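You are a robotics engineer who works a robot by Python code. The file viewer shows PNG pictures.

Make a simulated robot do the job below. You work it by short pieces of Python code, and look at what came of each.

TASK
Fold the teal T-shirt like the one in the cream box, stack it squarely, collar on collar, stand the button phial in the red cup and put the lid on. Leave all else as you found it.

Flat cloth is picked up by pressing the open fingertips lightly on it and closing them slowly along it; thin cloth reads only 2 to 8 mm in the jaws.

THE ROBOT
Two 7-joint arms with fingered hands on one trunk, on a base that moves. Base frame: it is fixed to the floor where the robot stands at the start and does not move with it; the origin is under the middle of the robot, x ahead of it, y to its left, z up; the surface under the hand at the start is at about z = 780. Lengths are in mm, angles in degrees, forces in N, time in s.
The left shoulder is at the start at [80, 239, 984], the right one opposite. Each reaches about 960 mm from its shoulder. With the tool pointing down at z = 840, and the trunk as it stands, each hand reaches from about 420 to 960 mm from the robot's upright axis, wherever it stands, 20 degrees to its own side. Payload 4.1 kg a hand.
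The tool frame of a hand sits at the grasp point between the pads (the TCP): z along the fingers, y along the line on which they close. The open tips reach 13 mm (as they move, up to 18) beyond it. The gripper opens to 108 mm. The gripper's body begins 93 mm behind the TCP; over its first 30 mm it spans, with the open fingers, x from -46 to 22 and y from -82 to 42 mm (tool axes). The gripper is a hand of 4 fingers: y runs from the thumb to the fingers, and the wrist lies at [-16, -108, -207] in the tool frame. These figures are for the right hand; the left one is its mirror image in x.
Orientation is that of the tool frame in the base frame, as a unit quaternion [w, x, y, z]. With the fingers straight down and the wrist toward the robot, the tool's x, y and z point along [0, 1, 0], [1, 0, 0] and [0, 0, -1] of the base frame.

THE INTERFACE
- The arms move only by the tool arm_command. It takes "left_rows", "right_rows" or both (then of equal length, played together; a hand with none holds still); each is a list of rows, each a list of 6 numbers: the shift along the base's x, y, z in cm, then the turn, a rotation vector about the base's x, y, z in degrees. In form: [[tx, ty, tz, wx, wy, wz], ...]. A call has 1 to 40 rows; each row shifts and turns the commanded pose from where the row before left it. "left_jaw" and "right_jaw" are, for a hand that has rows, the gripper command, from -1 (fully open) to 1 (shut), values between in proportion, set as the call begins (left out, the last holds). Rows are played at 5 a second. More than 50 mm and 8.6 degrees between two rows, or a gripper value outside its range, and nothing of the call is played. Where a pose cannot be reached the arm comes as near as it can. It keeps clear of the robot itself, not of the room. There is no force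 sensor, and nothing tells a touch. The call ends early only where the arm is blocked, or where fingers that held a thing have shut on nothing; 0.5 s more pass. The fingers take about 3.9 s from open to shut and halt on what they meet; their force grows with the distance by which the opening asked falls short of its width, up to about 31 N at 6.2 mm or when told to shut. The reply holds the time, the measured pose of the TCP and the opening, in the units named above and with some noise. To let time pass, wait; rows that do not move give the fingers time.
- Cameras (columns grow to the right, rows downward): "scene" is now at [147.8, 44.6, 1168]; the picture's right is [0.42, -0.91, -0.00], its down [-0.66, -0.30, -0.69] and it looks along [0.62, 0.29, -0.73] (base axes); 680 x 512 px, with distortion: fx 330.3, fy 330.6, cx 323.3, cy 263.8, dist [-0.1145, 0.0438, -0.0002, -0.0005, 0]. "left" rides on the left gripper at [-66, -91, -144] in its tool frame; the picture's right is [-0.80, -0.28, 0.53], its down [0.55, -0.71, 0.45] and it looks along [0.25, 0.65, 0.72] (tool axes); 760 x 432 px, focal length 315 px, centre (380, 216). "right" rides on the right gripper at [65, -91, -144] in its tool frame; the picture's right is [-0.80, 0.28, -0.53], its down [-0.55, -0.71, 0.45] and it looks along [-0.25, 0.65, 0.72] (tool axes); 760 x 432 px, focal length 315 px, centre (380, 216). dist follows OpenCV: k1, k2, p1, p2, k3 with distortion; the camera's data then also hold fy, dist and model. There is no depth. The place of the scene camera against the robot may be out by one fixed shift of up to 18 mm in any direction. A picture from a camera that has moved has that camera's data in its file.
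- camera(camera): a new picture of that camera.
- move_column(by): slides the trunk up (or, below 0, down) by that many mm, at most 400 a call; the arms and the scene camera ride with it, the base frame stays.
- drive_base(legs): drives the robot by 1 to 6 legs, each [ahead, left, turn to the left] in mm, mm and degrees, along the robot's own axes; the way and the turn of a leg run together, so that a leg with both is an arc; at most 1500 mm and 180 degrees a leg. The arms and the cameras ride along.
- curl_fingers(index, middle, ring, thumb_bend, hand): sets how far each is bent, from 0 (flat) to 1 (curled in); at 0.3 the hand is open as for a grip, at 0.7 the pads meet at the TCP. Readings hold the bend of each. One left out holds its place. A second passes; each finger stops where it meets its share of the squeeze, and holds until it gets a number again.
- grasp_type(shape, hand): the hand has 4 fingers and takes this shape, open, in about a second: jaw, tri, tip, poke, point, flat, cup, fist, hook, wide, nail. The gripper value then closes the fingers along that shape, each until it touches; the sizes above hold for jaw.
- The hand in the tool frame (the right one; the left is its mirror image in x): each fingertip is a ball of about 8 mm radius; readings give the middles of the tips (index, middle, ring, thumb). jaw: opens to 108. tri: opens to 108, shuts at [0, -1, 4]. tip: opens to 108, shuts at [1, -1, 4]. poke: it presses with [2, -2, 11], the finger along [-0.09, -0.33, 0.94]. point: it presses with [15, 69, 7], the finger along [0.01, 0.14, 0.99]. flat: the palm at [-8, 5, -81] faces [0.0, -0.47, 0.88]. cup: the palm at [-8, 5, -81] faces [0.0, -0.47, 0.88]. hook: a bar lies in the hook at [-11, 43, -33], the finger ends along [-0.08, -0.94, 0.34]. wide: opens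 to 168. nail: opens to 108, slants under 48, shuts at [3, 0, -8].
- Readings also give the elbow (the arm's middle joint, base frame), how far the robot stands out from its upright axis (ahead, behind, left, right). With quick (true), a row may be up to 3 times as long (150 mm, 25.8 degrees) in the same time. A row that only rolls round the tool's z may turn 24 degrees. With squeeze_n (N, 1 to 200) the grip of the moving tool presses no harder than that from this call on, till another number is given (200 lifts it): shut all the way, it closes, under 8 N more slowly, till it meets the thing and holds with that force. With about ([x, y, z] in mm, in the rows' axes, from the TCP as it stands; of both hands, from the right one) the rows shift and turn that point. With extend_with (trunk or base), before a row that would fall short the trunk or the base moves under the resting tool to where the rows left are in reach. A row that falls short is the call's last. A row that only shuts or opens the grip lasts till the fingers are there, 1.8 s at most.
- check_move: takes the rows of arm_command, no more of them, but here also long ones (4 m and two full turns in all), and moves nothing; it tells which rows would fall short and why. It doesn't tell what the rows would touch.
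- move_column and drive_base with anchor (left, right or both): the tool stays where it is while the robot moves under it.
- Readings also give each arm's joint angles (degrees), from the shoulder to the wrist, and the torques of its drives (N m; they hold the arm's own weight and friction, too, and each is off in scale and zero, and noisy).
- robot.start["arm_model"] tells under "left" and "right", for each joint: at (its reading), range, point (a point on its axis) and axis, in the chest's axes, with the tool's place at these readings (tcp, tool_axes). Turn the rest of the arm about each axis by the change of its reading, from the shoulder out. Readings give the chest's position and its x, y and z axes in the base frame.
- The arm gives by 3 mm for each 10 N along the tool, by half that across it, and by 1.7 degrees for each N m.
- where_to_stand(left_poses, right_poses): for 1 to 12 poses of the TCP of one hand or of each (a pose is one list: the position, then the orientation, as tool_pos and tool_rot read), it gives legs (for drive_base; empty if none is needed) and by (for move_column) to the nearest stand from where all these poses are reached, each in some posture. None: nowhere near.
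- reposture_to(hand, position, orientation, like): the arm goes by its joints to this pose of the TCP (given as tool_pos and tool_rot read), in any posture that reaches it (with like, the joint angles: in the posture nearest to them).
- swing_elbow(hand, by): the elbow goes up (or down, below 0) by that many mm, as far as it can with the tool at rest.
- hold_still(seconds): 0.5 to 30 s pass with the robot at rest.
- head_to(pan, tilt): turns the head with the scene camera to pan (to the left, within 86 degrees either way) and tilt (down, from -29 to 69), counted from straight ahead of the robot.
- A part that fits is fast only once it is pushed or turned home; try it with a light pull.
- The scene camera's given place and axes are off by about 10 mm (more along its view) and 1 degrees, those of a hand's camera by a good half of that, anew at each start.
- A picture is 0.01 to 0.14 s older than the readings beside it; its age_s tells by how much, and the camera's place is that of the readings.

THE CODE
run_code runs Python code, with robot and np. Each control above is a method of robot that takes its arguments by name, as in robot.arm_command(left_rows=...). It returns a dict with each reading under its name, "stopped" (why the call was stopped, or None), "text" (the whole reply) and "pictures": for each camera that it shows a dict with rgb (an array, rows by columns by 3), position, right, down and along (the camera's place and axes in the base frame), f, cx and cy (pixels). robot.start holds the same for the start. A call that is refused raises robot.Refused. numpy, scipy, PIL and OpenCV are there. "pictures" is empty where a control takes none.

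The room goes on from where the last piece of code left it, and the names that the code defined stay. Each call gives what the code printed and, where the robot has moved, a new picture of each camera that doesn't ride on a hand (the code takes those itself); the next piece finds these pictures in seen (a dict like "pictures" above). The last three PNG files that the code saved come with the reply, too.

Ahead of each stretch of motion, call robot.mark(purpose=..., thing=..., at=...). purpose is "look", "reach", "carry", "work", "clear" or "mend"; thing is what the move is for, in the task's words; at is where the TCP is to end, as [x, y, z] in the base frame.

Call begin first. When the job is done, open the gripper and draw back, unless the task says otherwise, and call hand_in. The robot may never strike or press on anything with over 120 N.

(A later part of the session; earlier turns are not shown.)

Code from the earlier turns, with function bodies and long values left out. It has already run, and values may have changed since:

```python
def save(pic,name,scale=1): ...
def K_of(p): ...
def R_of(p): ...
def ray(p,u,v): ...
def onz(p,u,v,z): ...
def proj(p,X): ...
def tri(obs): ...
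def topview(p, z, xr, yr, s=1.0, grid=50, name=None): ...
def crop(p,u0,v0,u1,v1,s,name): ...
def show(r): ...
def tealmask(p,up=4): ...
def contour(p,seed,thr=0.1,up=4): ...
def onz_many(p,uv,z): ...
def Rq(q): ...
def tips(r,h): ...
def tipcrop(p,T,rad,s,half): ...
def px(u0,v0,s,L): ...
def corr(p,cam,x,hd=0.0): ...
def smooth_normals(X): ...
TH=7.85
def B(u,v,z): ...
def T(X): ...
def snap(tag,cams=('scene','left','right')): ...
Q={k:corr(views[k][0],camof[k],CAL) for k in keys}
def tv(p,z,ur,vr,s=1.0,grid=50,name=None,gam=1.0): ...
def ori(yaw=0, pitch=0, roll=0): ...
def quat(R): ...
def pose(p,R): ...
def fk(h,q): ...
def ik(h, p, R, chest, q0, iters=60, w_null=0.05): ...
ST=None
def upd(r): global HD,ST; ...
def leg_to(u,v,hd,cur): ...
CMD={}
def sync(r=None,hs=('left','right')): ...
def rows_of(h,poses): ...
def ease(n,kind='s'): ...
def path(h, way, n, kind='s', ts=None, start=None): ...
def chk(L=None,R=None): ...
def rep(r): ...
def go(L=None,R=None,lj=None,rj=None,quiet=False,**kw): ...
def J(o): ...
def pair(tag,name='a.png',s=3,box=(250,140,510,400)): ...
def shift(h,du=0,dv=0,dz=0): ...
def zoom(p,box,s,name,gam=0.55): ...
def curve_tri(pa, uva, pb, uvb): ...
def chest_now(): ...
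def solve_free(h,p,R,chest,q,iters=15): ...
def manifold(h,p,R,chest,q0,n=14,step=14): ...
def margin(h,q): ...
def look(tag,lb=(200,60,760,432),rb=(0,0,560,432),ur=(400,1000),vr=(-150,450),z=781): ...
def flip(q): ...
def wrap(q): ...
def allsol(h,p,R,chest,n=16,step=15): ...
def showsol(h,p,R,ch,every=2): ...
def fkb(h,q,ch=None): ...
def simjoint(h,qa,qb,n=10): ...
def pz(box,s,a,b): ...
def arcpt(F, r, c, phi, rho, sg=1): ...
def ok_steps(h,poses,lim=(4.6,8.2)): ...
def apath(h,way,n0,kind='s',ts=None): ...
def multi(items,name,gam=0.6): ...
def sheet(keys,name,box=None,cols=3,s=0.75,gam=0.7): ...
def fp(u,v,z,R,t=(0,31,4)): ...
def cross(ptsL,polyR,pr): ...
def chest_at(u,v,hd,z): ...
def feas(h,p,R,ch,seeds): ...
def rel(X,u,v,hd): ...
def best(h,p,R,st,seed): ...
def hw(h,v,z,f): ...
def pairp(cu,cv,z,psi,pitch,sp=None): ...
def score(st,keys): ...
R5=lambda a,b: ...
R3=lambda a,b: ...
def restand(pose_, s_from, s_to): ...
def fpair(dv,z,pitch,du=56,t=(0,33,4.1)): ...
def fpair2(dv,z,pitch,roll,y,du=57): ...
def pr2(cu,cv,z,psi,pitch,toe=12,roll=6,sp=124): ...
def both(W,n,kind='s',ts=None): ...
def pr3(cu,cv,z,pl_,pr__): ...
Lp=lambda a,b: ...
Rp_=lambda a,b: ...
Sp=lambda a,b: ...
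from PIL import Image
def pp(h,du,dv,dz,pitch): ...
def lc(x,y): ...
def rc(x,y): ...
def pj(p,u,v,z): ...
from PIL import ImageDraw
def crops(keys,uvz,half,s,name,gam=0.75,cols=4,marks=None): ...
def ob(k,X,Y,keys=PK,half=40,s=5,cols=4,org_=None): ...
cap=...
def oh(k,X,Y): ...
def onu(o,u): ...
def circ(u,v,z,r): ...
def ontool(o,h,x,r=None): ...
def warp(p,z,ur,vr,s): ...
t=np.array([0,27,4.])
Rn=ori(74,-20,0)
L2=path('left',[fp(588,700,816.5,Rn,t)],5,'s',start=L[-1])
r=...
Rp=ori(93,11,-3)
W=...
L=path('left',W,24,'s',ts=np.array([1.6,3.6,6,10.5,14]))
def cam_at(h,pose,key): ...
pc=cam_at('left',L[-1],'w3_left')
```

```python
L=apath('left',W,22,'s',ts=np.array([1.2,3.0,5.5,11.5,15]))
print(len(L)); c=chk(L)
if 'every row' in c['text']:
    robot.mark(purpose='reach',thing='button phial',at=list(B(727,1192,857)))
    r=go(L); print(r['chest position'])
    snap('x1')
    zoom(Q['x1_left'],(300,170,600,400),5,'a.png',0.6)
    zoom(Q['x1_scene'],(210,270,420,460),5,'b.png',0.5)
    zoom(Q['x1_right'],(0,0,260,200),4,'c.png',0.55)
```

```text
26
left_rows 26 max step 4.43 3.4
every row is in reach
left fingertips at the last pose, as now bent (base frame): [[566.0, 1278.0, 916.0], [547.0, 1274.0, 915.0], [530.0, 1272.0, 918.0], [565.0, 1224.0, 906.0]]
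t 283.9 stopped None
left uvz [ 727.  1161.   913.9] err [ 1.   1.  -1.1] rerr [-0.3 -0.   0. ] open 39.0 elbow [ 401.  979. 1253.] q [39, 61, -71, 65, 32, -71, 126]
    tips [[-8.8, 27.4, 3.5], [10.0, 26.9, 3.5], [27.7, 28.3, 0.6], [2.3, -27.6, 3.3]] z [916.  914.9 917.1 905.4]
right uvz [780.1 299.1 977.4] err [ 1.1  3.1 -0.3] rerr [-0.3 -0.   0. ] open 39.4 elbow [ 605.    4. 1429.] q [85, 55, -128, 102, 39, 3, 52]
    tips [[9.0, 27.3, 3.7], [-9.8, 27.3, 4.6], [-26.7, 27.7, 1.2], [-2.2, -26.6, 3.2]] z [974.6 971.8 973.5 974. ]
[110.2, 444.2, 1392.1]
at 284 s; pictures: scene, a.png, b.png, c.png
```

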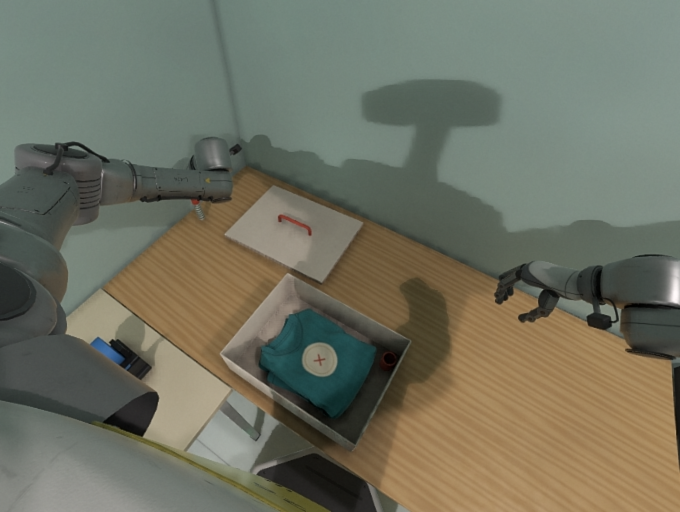

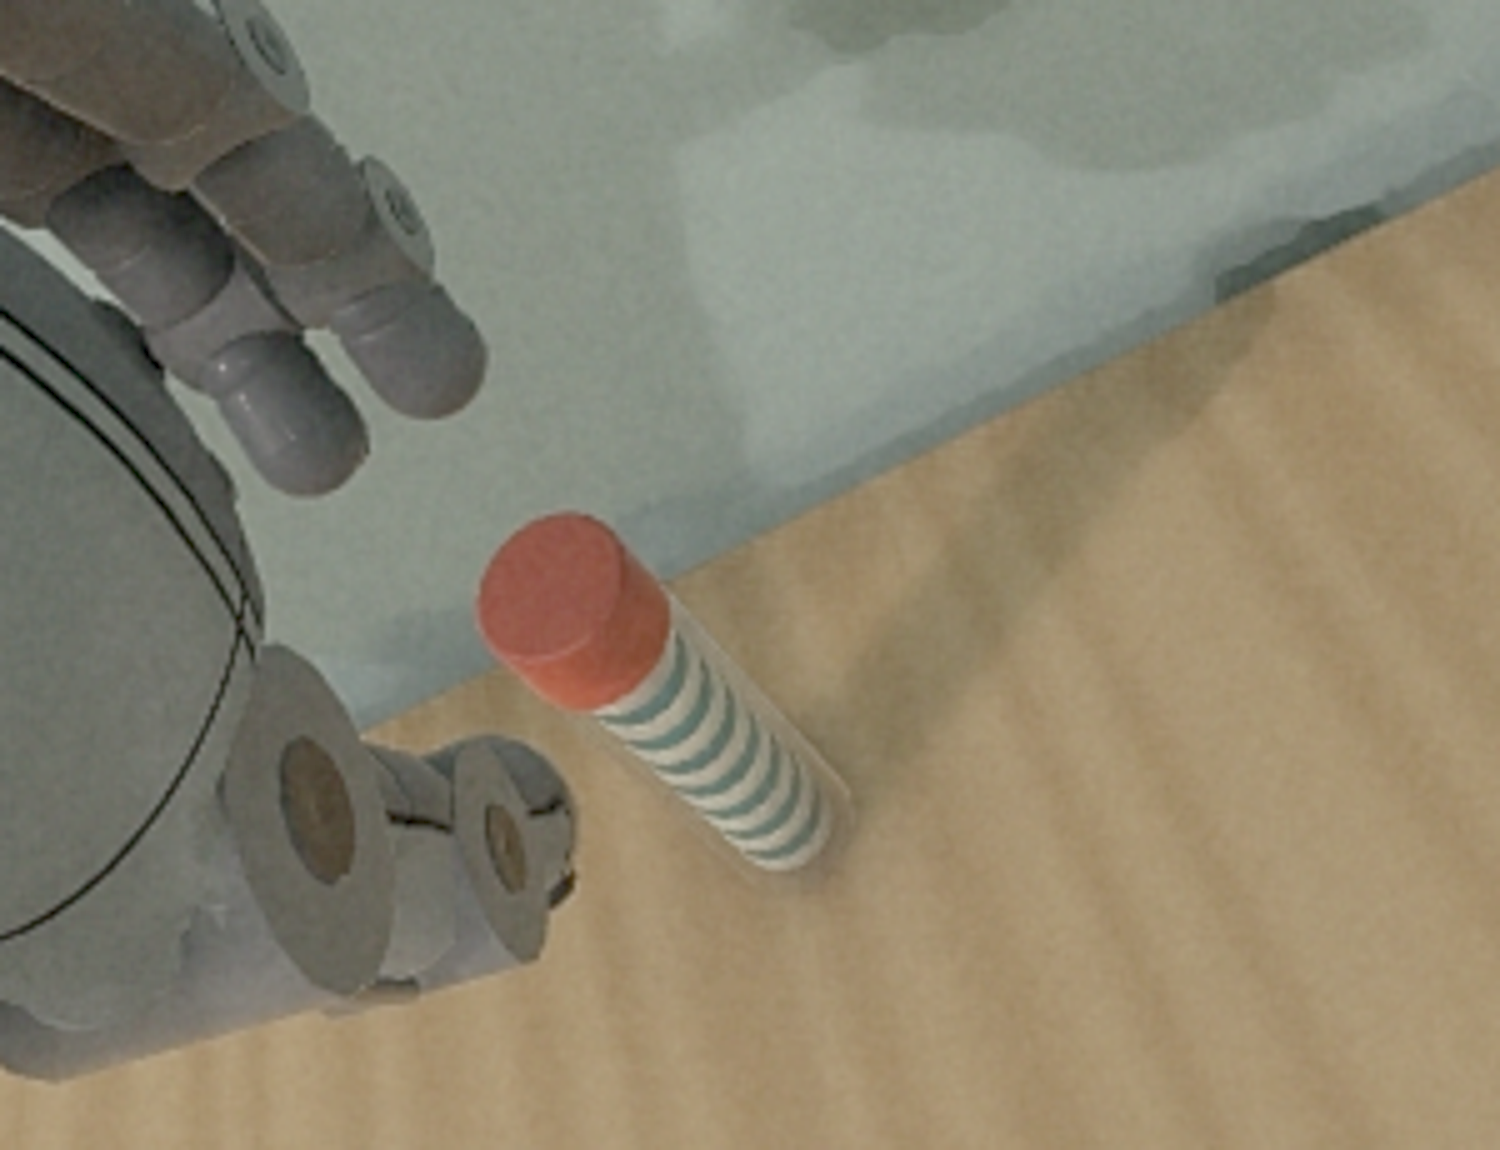

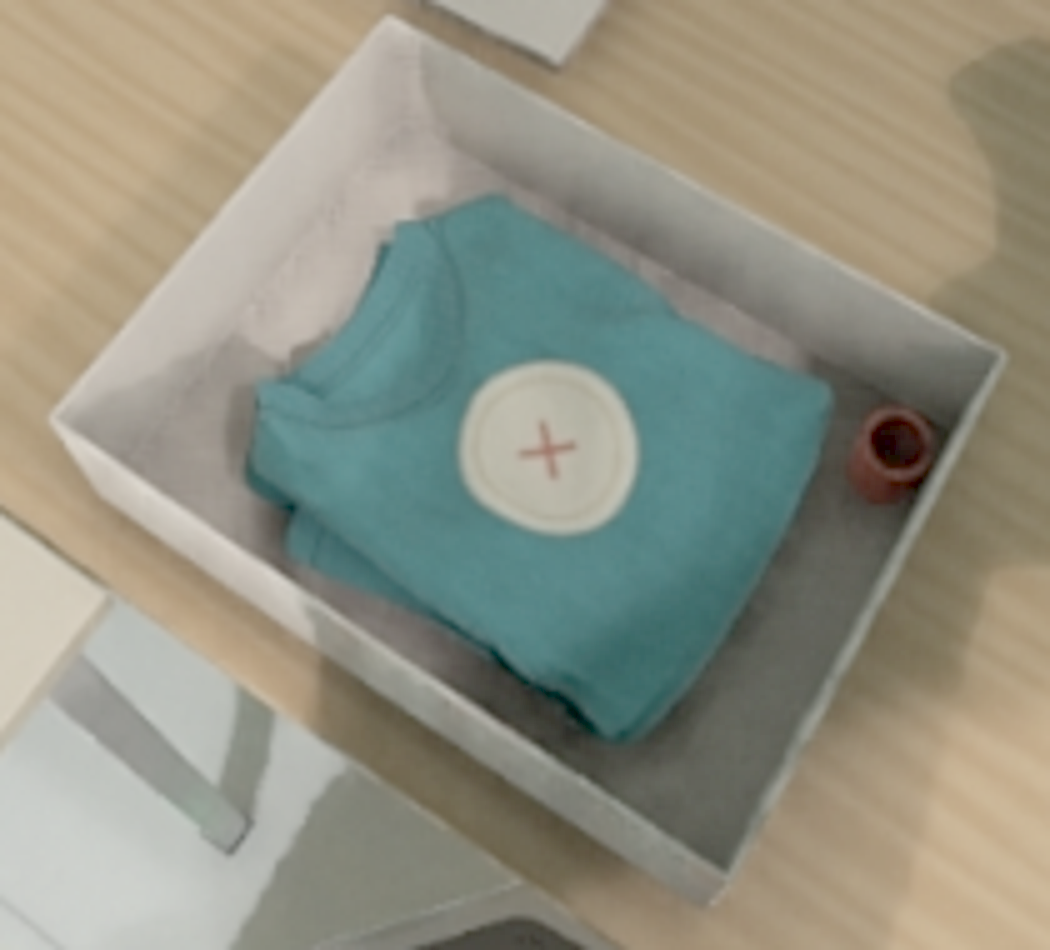

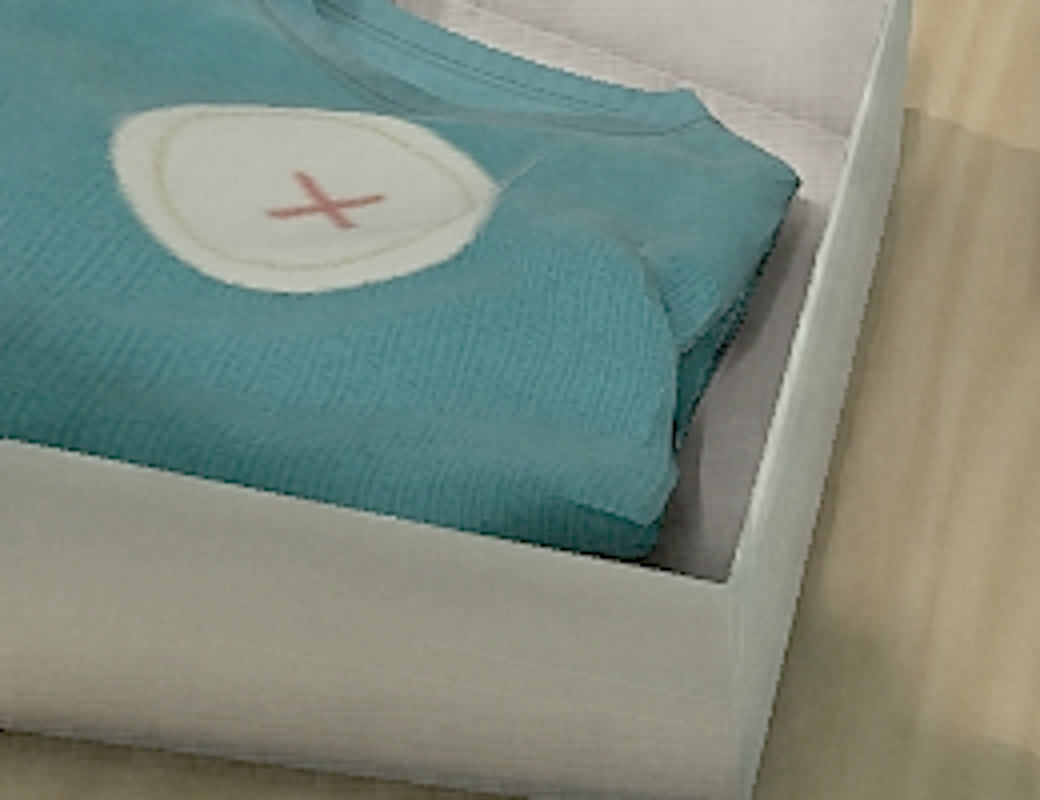

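```python
p=Q['x1_left']
def xo(x,y): return (p,300+x/5-0.5,170+y/5-0.5)
print('top',[T(onz(*xo(551,586),z)).round(1).tolist() for z in (860,865,870)])
print('foot',T(onz(*xo(792,826),780)).round(1))
print('wall',[T(onz(*xo(x,y),780)).round(1).tolist() for x,y in [(365,728),(700,568),(1200,320),(1490,175)]])
X,res=tri(cap[1:]+[xo(575,611)]*3); print(T(X),res)
def overlay(key,box,s,marks,name,gam=0.6):
    x0,y0=box[:2]; im=Image.fromarray(np.asarray(Q[key]['rgb']).astype(np.uint8)).crop(box); im=im.resize((int(im.width*s),int(im.height*s)),Image.BICUBIC)
    im=Image.fromarray((255*(np.array(im)/255.)**gam).astype(np.uint8)); d=ImageDraw.Draw(im)
    for m in marks:
        pts=[tuple((pj(Q[key],*a)-[x0,y0]+0.5)*s) for a in np.atleast_2d(m)]
        if len(pts)==1: a,b=pts[0]; d.ellipse((a-2,b-2,a+2,b+2),fill=(0,0,255))
        else: d.line(pts,fill=(0,0,255))
    if name: im.save(name)
    return im
c0=T(onz(*xo(551,586),865))
tp=np.array([T(x) for x in tips(ST,'left')])
overlay('x1_left',(340,220,500,370),8,[circ(c0[0],c0[1],865,10.5),circ(c0[0],c0[1],848,10.5),circ(c0[0],c0[1],780,10.5)]+list(tp),'a.png')
```

```text
top [[723.2, 1194.8, 860.0], [725.0, 1190.9, 865.0], [726.8, 1187.0, 870.0]]
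foot [ 725.7 1189.2  780. ]
wall [[646.1, 1246.6, 780.0], [726.0, 1245.1, 780.0], [829.3, 1244.8, 780.0], [881.9, 1245.0, 780.0]]
[ 726.  1190.1  858. ] [0.8 0.7 0.7 1.7 2.  0.9 0.9 0.9]
at 284 s; pictures: a.png
```

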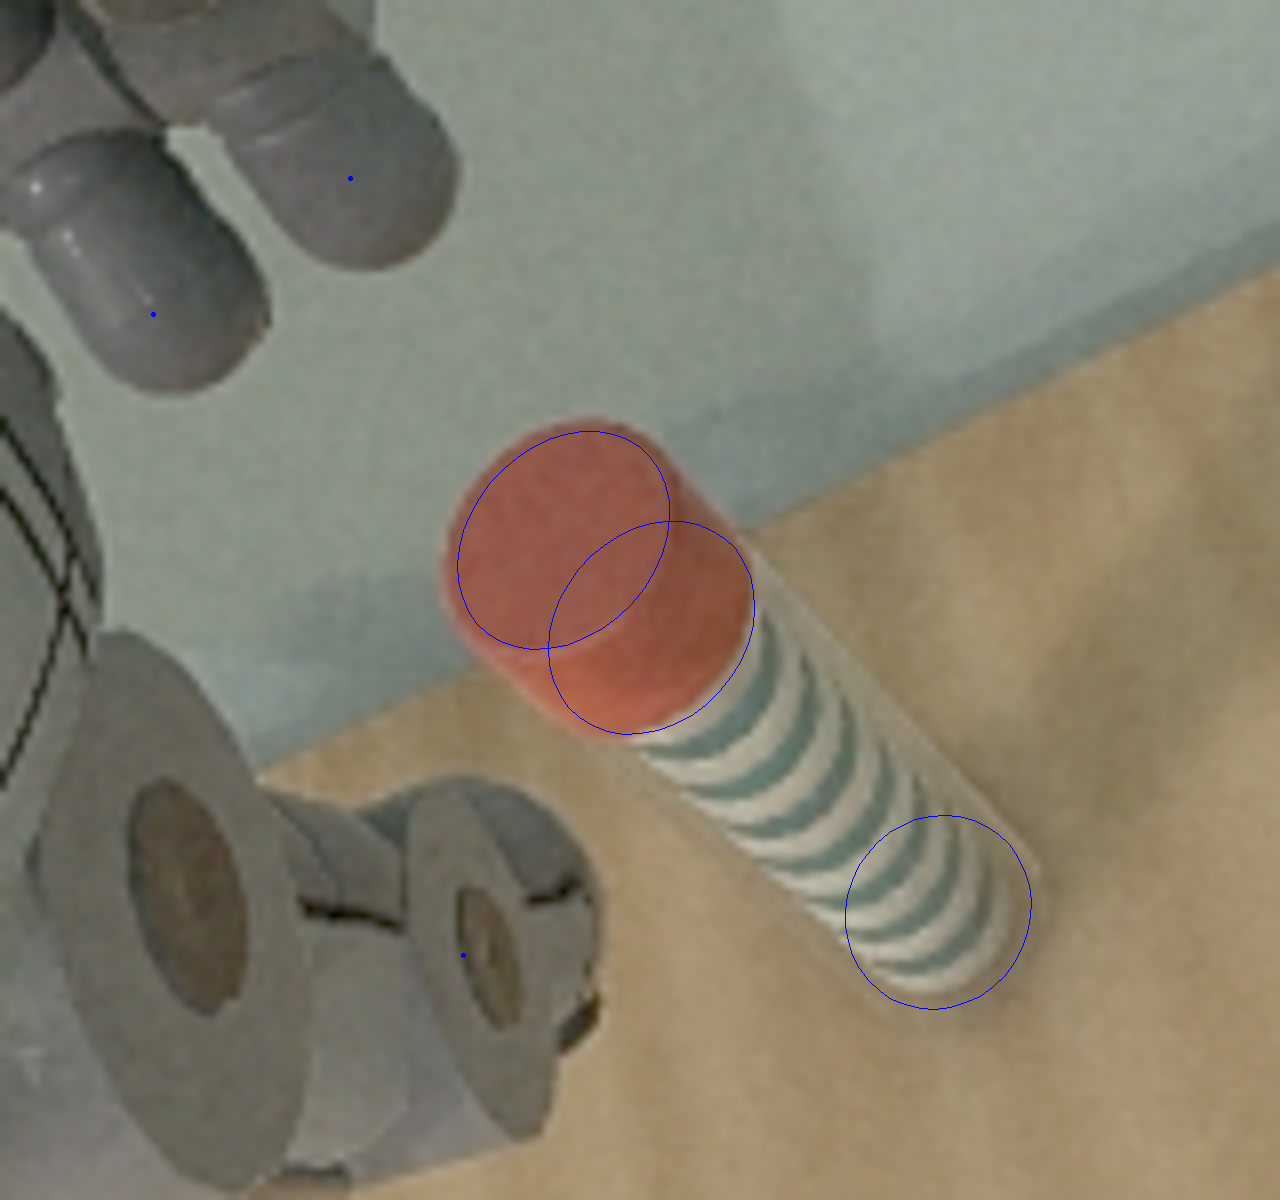

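```python
tg=np.array([0.5,1,4.])
Rp=ori(93,11,-9)
G=fp(725.3,1190,855.5,Rp,tg)
corrv=B(-1,-1,1)   # told pose has run about 1 mm off the command here
G=(G[0]+corrv,G[1])
W=[(G[0]+np.array([0,0,34])+B(0,-3,0),Rp),(G[0]+np.array([0,0,14]),Rp),G]
L=path('left',W,10,'s'); c=chk(L)
for p_ in L: print([T(p_[0]+p_[1]@np.array(x)).round(0).tolist() for x in ([-9,27,4],[10,27,4],[2,-27,3],[0,52,-36])])
if 'every row' in c['text']:
    robot.mark(purpose='reach',thing='button phial',at=list(G[0]))
    r=go(L); snap('x2',('left',))
    tp=[T(x) for x in tips(ST,'left')]; print(np.round(tp,1))
    overlay('x2_left',(320,200,520,400),6,[circ(725.3,1190,865.5,11.5),circ(725.3,1190,848,11.5),circ(725.3,1190,780,12)]+tp,'a.png')
```

```text
left_rows 10 max step 0.9 1.58
every row is in reach
left fingertips at the last pose, as now bent (base frame): [[561.0, 1304.0, 862.0], [542.0, 1301.0, 859.0], [525.0, 1299.0, 860.0], [560.0, 1250.0, 851.0]]
[[734.0, 1191.0, 915.0], [715.0, 1190.0, 914.0], [725.0, 1137.0, 905.0], [721.0, 1207.0, 959.0]]
[[733.0, 1196.0, 913.0], [714.0, 1196.0, 911.0], [725.0, 1143.0, 903.0], [720.0, 1213.0, 956.0]]
[[733.0, 1203.0, 909.0], [714.0, 1202.0, 907.0], [725.0, 1149.0, 898.0], [719.0, 1219.0, 952.0]]
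[[732.0, 1208.0, 903.0], [714.0, 1208.0, 901.0], [724.0, 1155.0, 892.0], [717.0, 1225.0, 946.0]]
[[732.0, 1212.0, 896.0], [714.0, 1211.0, 894.0], [724.0, 1158.0, 885.0], [716.0, 1228.0, 939.0]]
[[732.0, 1214.0, 888.0], [714.0, 1213.0, 885.0], [724.0, 1160.0, 877.0], [716.0, 1230.0, 930.0]]
[[732.0, 1215.0, 879.0], [714.0, 1214.0, 876.0], [724.0, 1161.0, 868.0], [716.0, 1231.0, 921.0]]
[[732.0, 1215.0, 871.0], [714.0, 1214.0, 869.0], [724.0, 1161.0, 860.0], [716.0, 1231.0, 914.0]]
[[732.0, 1215.0, 866.0], [714.0, 1214.0, 863.0], [724.0, 1161.0, 855.0], [716.0, 1231.0, 908.0]]
[[732.0, 1215.0, 863.0], [714.0, 1214.0, 860.0], [724.0, 1161.0, 852.0], [716.0, 1231.0, 905.0]]
t 286.3 stopped None
left uvz [ 726.  1188.2  858.6] err [ 1.7  0.9 -1.7] rerr [-0.3  0.1 -0.2] open 39.0 elbow [ 400.  958. 1214.] q [35, 55, -71, 51, 26, -57, 130]
    tips [[-8.8, 27.4, 3.5], [10.0, 26.9, 3.5], [27.7, 28.3, 0.6], [2.3, -27.6, 3.3]] z [861.6 858.7 859.1 849.9]
right uvz [780.2 299.  977.3] err [ 1.2  3.1 -0.4] rerr [-0.3 -0.   0. ] open 39.4 elbow [ 605.    4. 1429.] q [85, 55, -128, 102, 39, 3, 52]
    tips [[9.0, 27.3, 3.7], [-9.8, 27.3, 4.6], [-26.7, 27.7, 1.2], [-2.2, -26.6, 3.2]] z [974.5 971.7 973.4 973.9]
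[[ 733.9 1215.9  861.6]
 [ 715.3 1215.   858.7]
 [ 697.3 1215.5  859.1]
 [ 725.5 1161.7  849.9]]
at 286 s; pictures: scene, a.png
```

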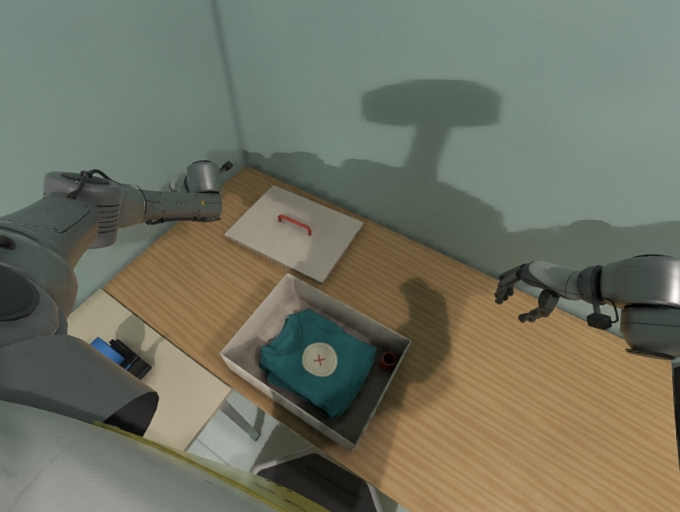

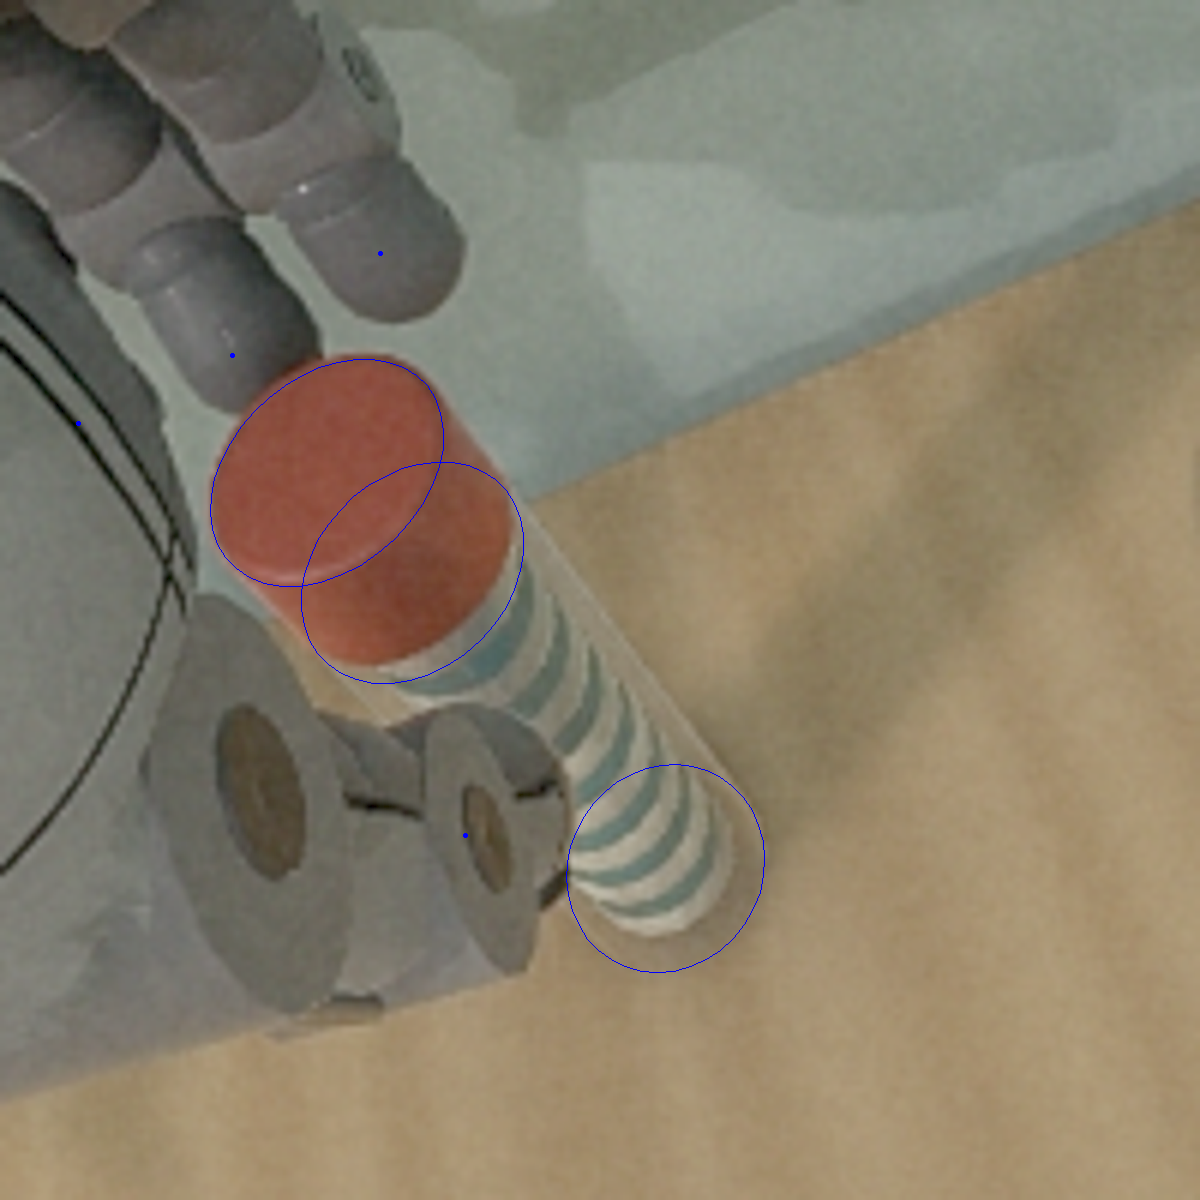

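```python
r=go([CMD['left']],lj=1,squeeze_n=7); print(r['left_bend'])
snap('x3',('left',))
tp=[T(x) for x in tips(ST,'left')]; print(np.round(tp,1))
overlay('x3_left',(320,200,520,400),6,[circ(725.3,1190,866,11.5),circ(725.3,1190,850,11.5),circ(725.3,1190,780,12)]+tp,'a.png')
```

```text
t 288.0 stopped None
left uvz [ 726.1 1188.3  858.8] err [ 1.8  1.  -1.5] rerr [-0.3  0.1 -0.2] open 16.4 elbow [ 400.  958. 1214.] q [35, 55, -71, 51, 26, -57, 130]
    tips [[-8.0, 13.6, 4.6], [9.5, 15.8, 4.0], [26.7, 8.8, -1.0], [0.4, -19.0, 3.0]] z [858.1 856.4 857.4 852.3]
right uvz [780.1 299.2 977.3] err [ 1.1  3.2 -0.4] rerr [-0.2  0.1  0. ] open 39.4 elbow [ 605.    4. 1429.] q [85, 55, -128, 102, 39, 3, 52]
    tips [[9.0, 27.3, 3.7], [-9.8, 27.3, 4.6], [-26.7, 27.7, 1.2], [-2.2, -26.6, 3.2]] z [974.5 971.7 973.3 973.9]
[0.65, 0.64, 0.7, 0.62]
[[ 734.  1202.6  858.1]
 [ 716.5 1204.3  856.4]
 [ 699.1 1196.2  857.4]
 [ 727.1 1170.2  852.3]]
at 288 s; pictures: scene, a.png
```

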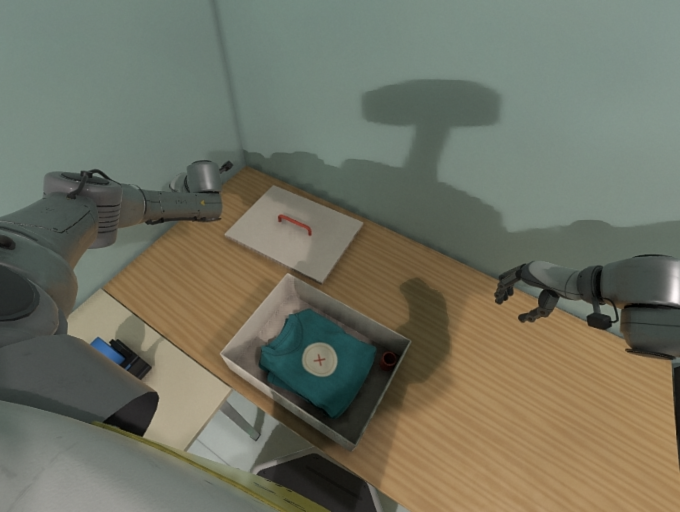

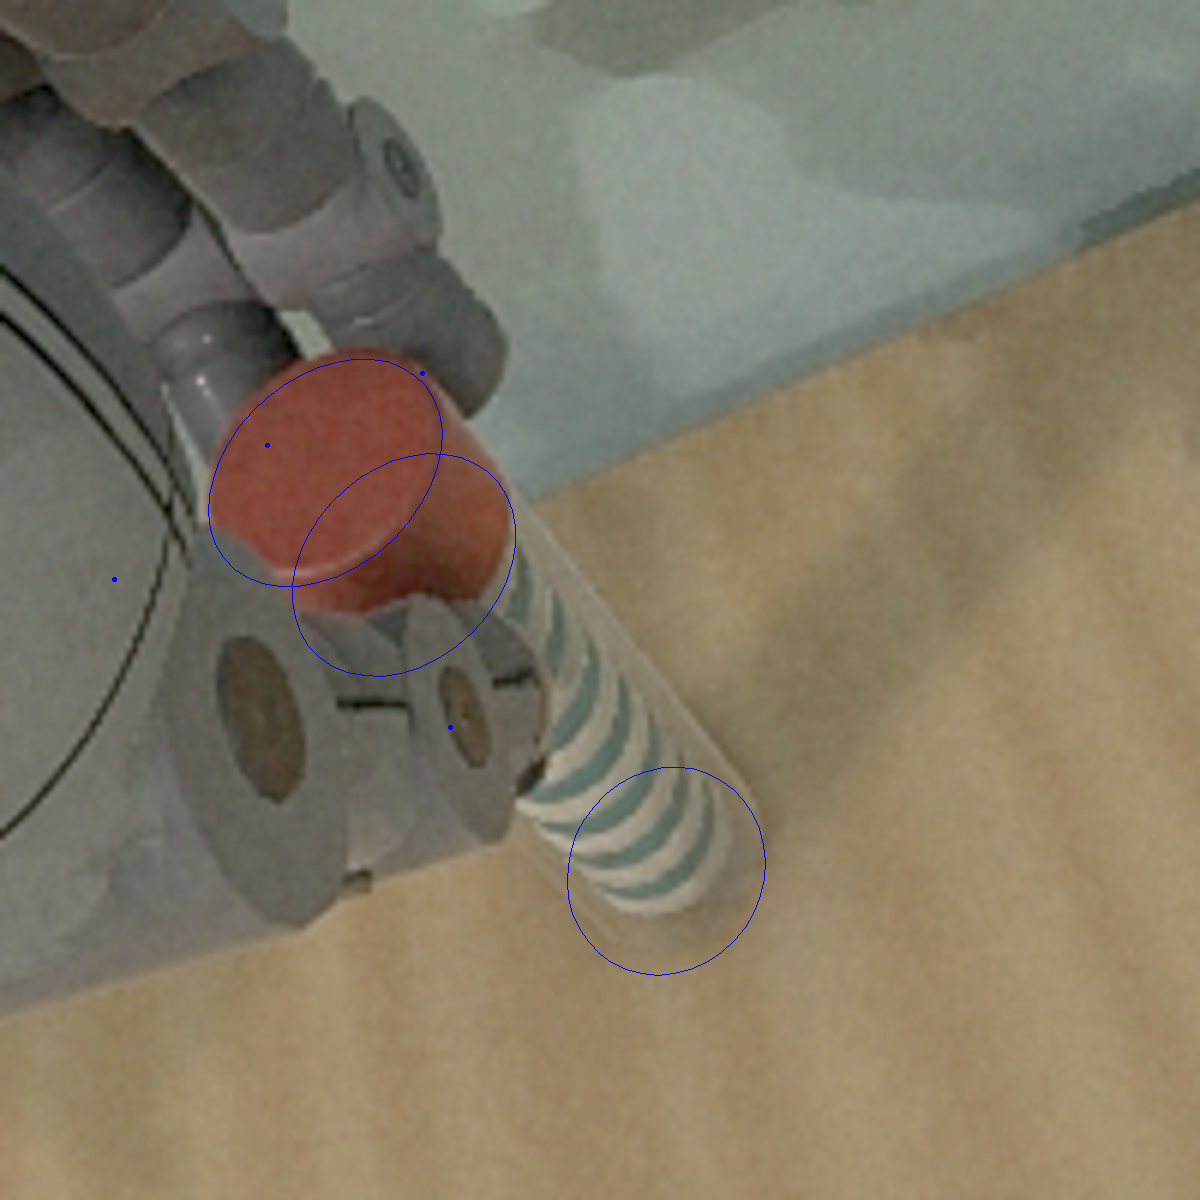

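```python
tg=np.array([0.5,-1,4.])
def pg(u,v,z,yaw,pitch=11,roll=-9): return fp(u,v,z,ori(yaw,pitch,roll),tg)
W=[pg(724.5,1186,885,93),pg(712,1120,950,84),pg(670,830,992,52),pg(622,540,990,12),pg(612.5,472.5,972,3)]
L=apath('left',W,26,'s',ts=np.array([2.0,4.6,11,17.5,20.5]))
print(len(L)); c=chk(L)
print([T(p_[0]).round().tolist() for p_ in L])
if 'every row' in c['text']:
    robot.mark(purpose='carry',thing='button phial',at=list(pg(612.5,472.5,861,10)[0]))
    r=go(L); snap('x4')
    zoom(Q['x4_left'],(320,200,560,432),5,'a.png',0.5)
    zoom(Q['x4_right'],(40,0,260,200),5,'b.png',0.55)
    zoom(Q['x4_scene'],(300,260,480,440),5,'c.png',0.55)
```

```text
32
left_rows 32 max step 4.5 5.47
every row is in reach
left fingertips at the last pose, as now bent (base frame): [[559.0, 547.0, 974.0], [558.0, 565.0, 973.0], [548.0, 581.0, 973.0], [526.0, 550.0, 968.0]]
[[724.0, 1187.0, 863.0], [724.0, 1187.0, 866.0], [724.0, 1187.0, 871.0], [724.0, 1187.0, 877.0], [724.0, 1186.0, 886.0], [724.0, 1184.0, 897.0], [721.0, 1172.0, 914.0], [718.0, 1152.0, 934.0], [713.0, 1128.0, 951.0], [709.0, 1103.0, 960.0], [705.0, 1072.0, 968.0], [700.0, 1037.0, 976.0], [694.0, 996.0, 983.0], [688.0, 953.0, 988.0], [681.0, 909.0, 993.0], [675.0, 865.0, 995.0], [669.0, 824.0, 996.0], [662.0, 782.0, 996.0], [655.0, 738.0, 996.0], [648.0, 696.0, 996.0], [641.0, 656.0, 996.0], [635.0, 619.0, 995.0], [629.0, 587.0, 995.0], [625.0, 560.0, 995.0], [622.0, 539.0, 994.0], [620.0, 523.0, 993.0], [618.0, 509.0, 990.0], [616.0, 497.0, 987.0], [615.0, 488.0, 983.0], [614.0, 481.0, 980.0], [613.0, 476.0, 978.0], [613.0, 473.0, 976.0]]
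t 295.7 stopped None
left uvz [613.4 473.8 975.2] err [ 0.6  1.1 -0.9] rerr [0.1 0.1 0.3] open 13.7 elbow [ 473.  850. 1162.] q [44, 35, -96, 128, -11, -91, 110]
    tips [[-8.0, 13.6, 4.6], [9.2, 15.7, 5.6], [27.0, 8.3, -0.5], [0.7, -18.3, 3.4]] z [974.5 971.3 973.1 968.3]
right uvz [780.1 297.6 977.1] err [ 1.1  1.7 -0.6] rerr [-0.1  0.   0. ] open 39.4 elbow [ 605.    5. 1429.] q [85, 55, -128, 102, 39, 3, 52]
    tips [[9.0, 27.3, 3.7], [-9.8, 27.3, 4.6], [-26.7, 27.7, 1.2], [-2.2, -26.6, 3.2]] z [974.3 971.5 973.2 973.7]
at 296 s; pictures: scene, a.png, b.png, c.png
```

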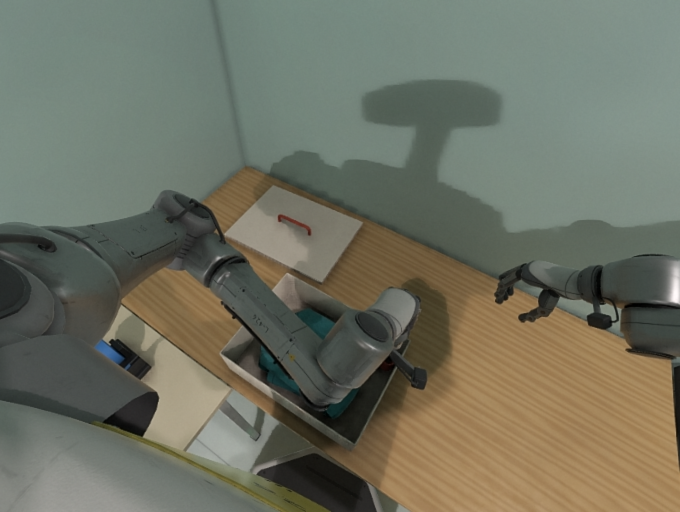

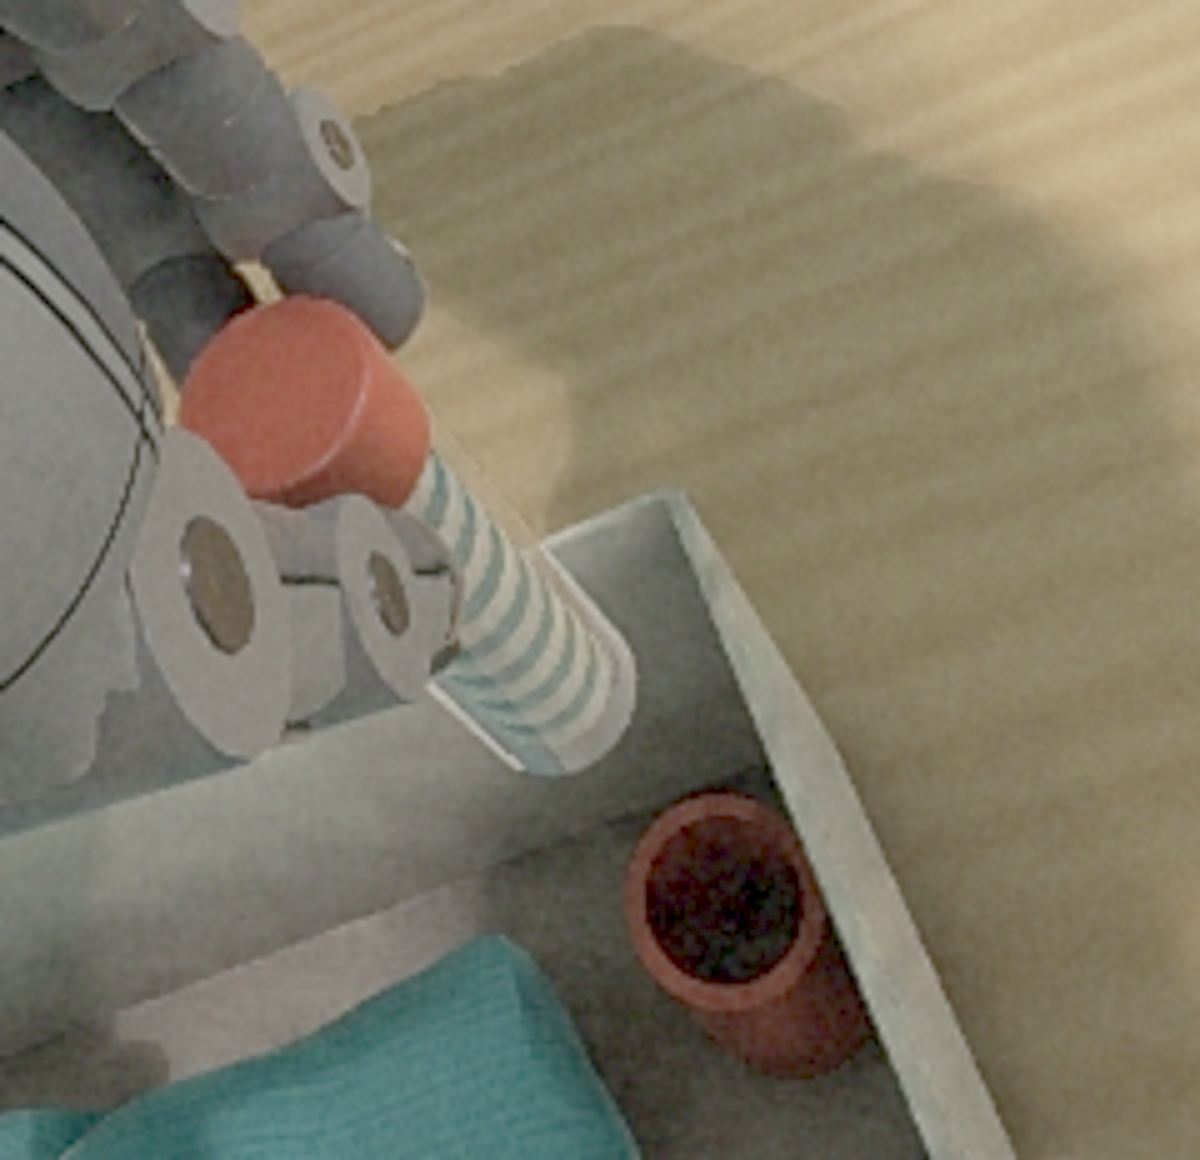

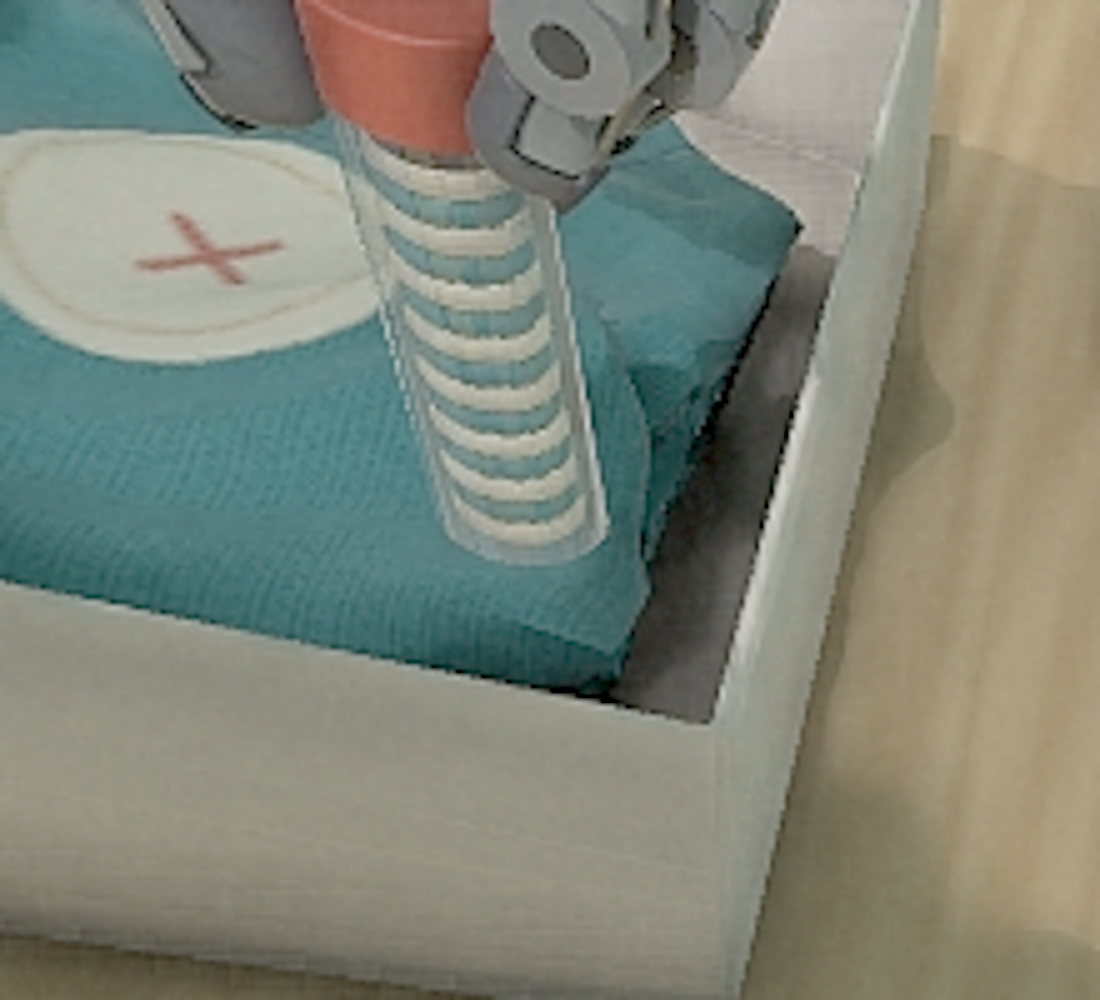

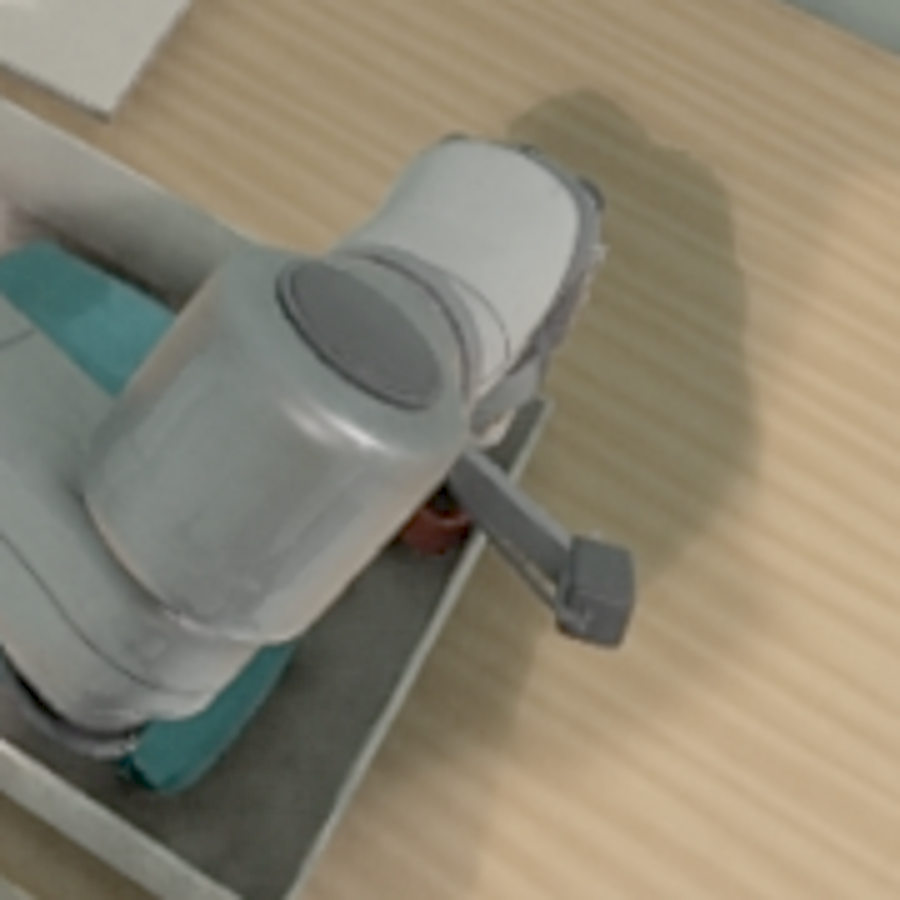

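```python
from scipy.optimize import least_squares
def px(key,o,s,pts): return [(Q[key],o[0]+x/s-0.5,o[1]+y/s-0.5) for x,y in pts]
def rayT(o):
    a,w=ray(*o); return T6(a),T6(w)
_a=np.radians(TH); MT=np.array([[np.cos(_a),np.sin(_a),0],[-np.sin(_a),np.cos(_a),0],[0,0,1]])
def T6(X): return MT@np.array(X,float)
def d_circle(o,c,n,R):
    a,w=rayT(o); X=a+w*((c-a)@n)/(w@n); return np.linalg.norm(X-c)-R
def d_sil(o,c,n,R):
    a,w=rayT(o); m=np.cross(w,n); m/=np.linalg.norm(m); return abs((c-a)@m)-R
def fit_phial(bot,sil,top,x0,Lp=86):
    def f(x):
        c=x[:3]; n=np.array([x[3],x[4],1.]); n/=np.linalg.norm(n); R=x[5]
        return [d_circle(o,c,n,R) for o in bot]+[d_sil(o,c,n,R) for o in sil]+[d_circle(o,c+n*x[6],n,11.6) for o in top]+[(x[6]-Lp)*0.5,(R-12)*0.5]
    s=least_squares(f,x0); return s.x,np.round(s.fun,1)
oL,oR=(320,200),(40,0)
bot=px('x4_left',oL,5,[(636,690),(628,730),(600,760),(560,774),(525,770)])+px('x4_right',oR,5,[(447,533),(480,553),(535,564),(585,555),(608,530)])
sil=px('x4_left',oL,5,[(438,420),(543,545),(620,640),(430,688),(515,765)])+px('x4_right',oR,5,[(335,140),(395,360),(443,520),(556,215),(585,385),(606,500)])
top=px('x4_left',oL,5,[(300,295),(345,308),(367,360),(358,420),(313,474),(180,415),(205,355),(250,310)])+px('x4_right',oR,5,[(350,28),(440,44)])
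x,res=fit_phial(bot,sil,top,[616,473,895,0,0,12,86]); print(x.round(3),res, 'tilt deg',np.degrees(x[3:5]).round(1))
xl,res=fit_phial(bot[:5],sil[:5],top[:8],[616,473,895,0,0,12,86]); print('left only',xl.round(3),res,np.degrees(xl[3:5]).round(1))
inn=px('x4_left',oL,5,[(720,813),(770,825),(802,880),(790,940),(730,984),(675,965),(645,900),(665,842)])
for z in (825,827,829):
    s=least_squares(lambda y:[d_circle(o,np.array([y[0],y[1],z]),np.array([0,0,1.]),y[2]) for o in inn],[612,472,13]); print(z,s.x.round(2),s.fun.round(1))
def circ3(c,n,R):
    e1=np.cross(n,[0,1,0]); e1/=np.linalg.norm(e1); e2=np.cross(n,e1); return np.array([c+R*(np.cos(a)*e1+np.sin(a)*e2) for a in np.linspace(0,2*np.pi,50)])
n_=np.array([x[3],x[4],1]); n_/=np.linalg.norm(n_)
mk=[circ3(x[:3],n_,x[5]),circ3(x[:3]+n_*x[6],n_,11.6),circ(612.5,472.5,827,13.2),circ(612.5,472.5,827,16.4),circ(612.5,472.5,783,16.4)]
overlay('x4_left',(340,240,520,432),6,mk,'a.png',0.5); overlay('x4_right',(70,0,220,150),7,mk[:2],'b.png',0.5)
```

```text
[619.6 474.2 895.6  -0.1   0.   11.8  86.2] [ 0.2  0.6  0.4  0.   0.   0.1 -0.3 -0.3  0.   0.1 -0.3 -0.1 -0.3 -0.2
 -0.3 -0.   0.1 -0.4  0.2  0.1  0.3  0.3  0.2 -0.6 -0.2  0.1 -0.2 -0.4
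  0.3  0.6 -0.4  0.1 -0.1] tilt deg [-3.5  0.7]
left only [618.9 473.8 895.6  -0.1   0.   11.5  86.1] [-0.1  0.2 -0.  -0.2  0.1 -0.   0.  -0.2  0.1 -0.   0.3  0.1 -0.6 -0.
  0.3 -0.2 -0.3  0.3  0.  -0.3] [-3.  1.]
825 [614.  472.3  13.2] [-0.2  0.6  0.1 -0.6  0.2  0.3  0.  -0.4]
827 [613.2 472.   13.1] [-0.2  0.6  0.1 -0.6  0.2  0.3  0.  -0.4]
829 [612.5 471.7  13. ] [-0.2  0.6  0.1 -0.6  0.2  0.3  0.  -0.4]
at 296 s; pictures: a.png, b.png
```

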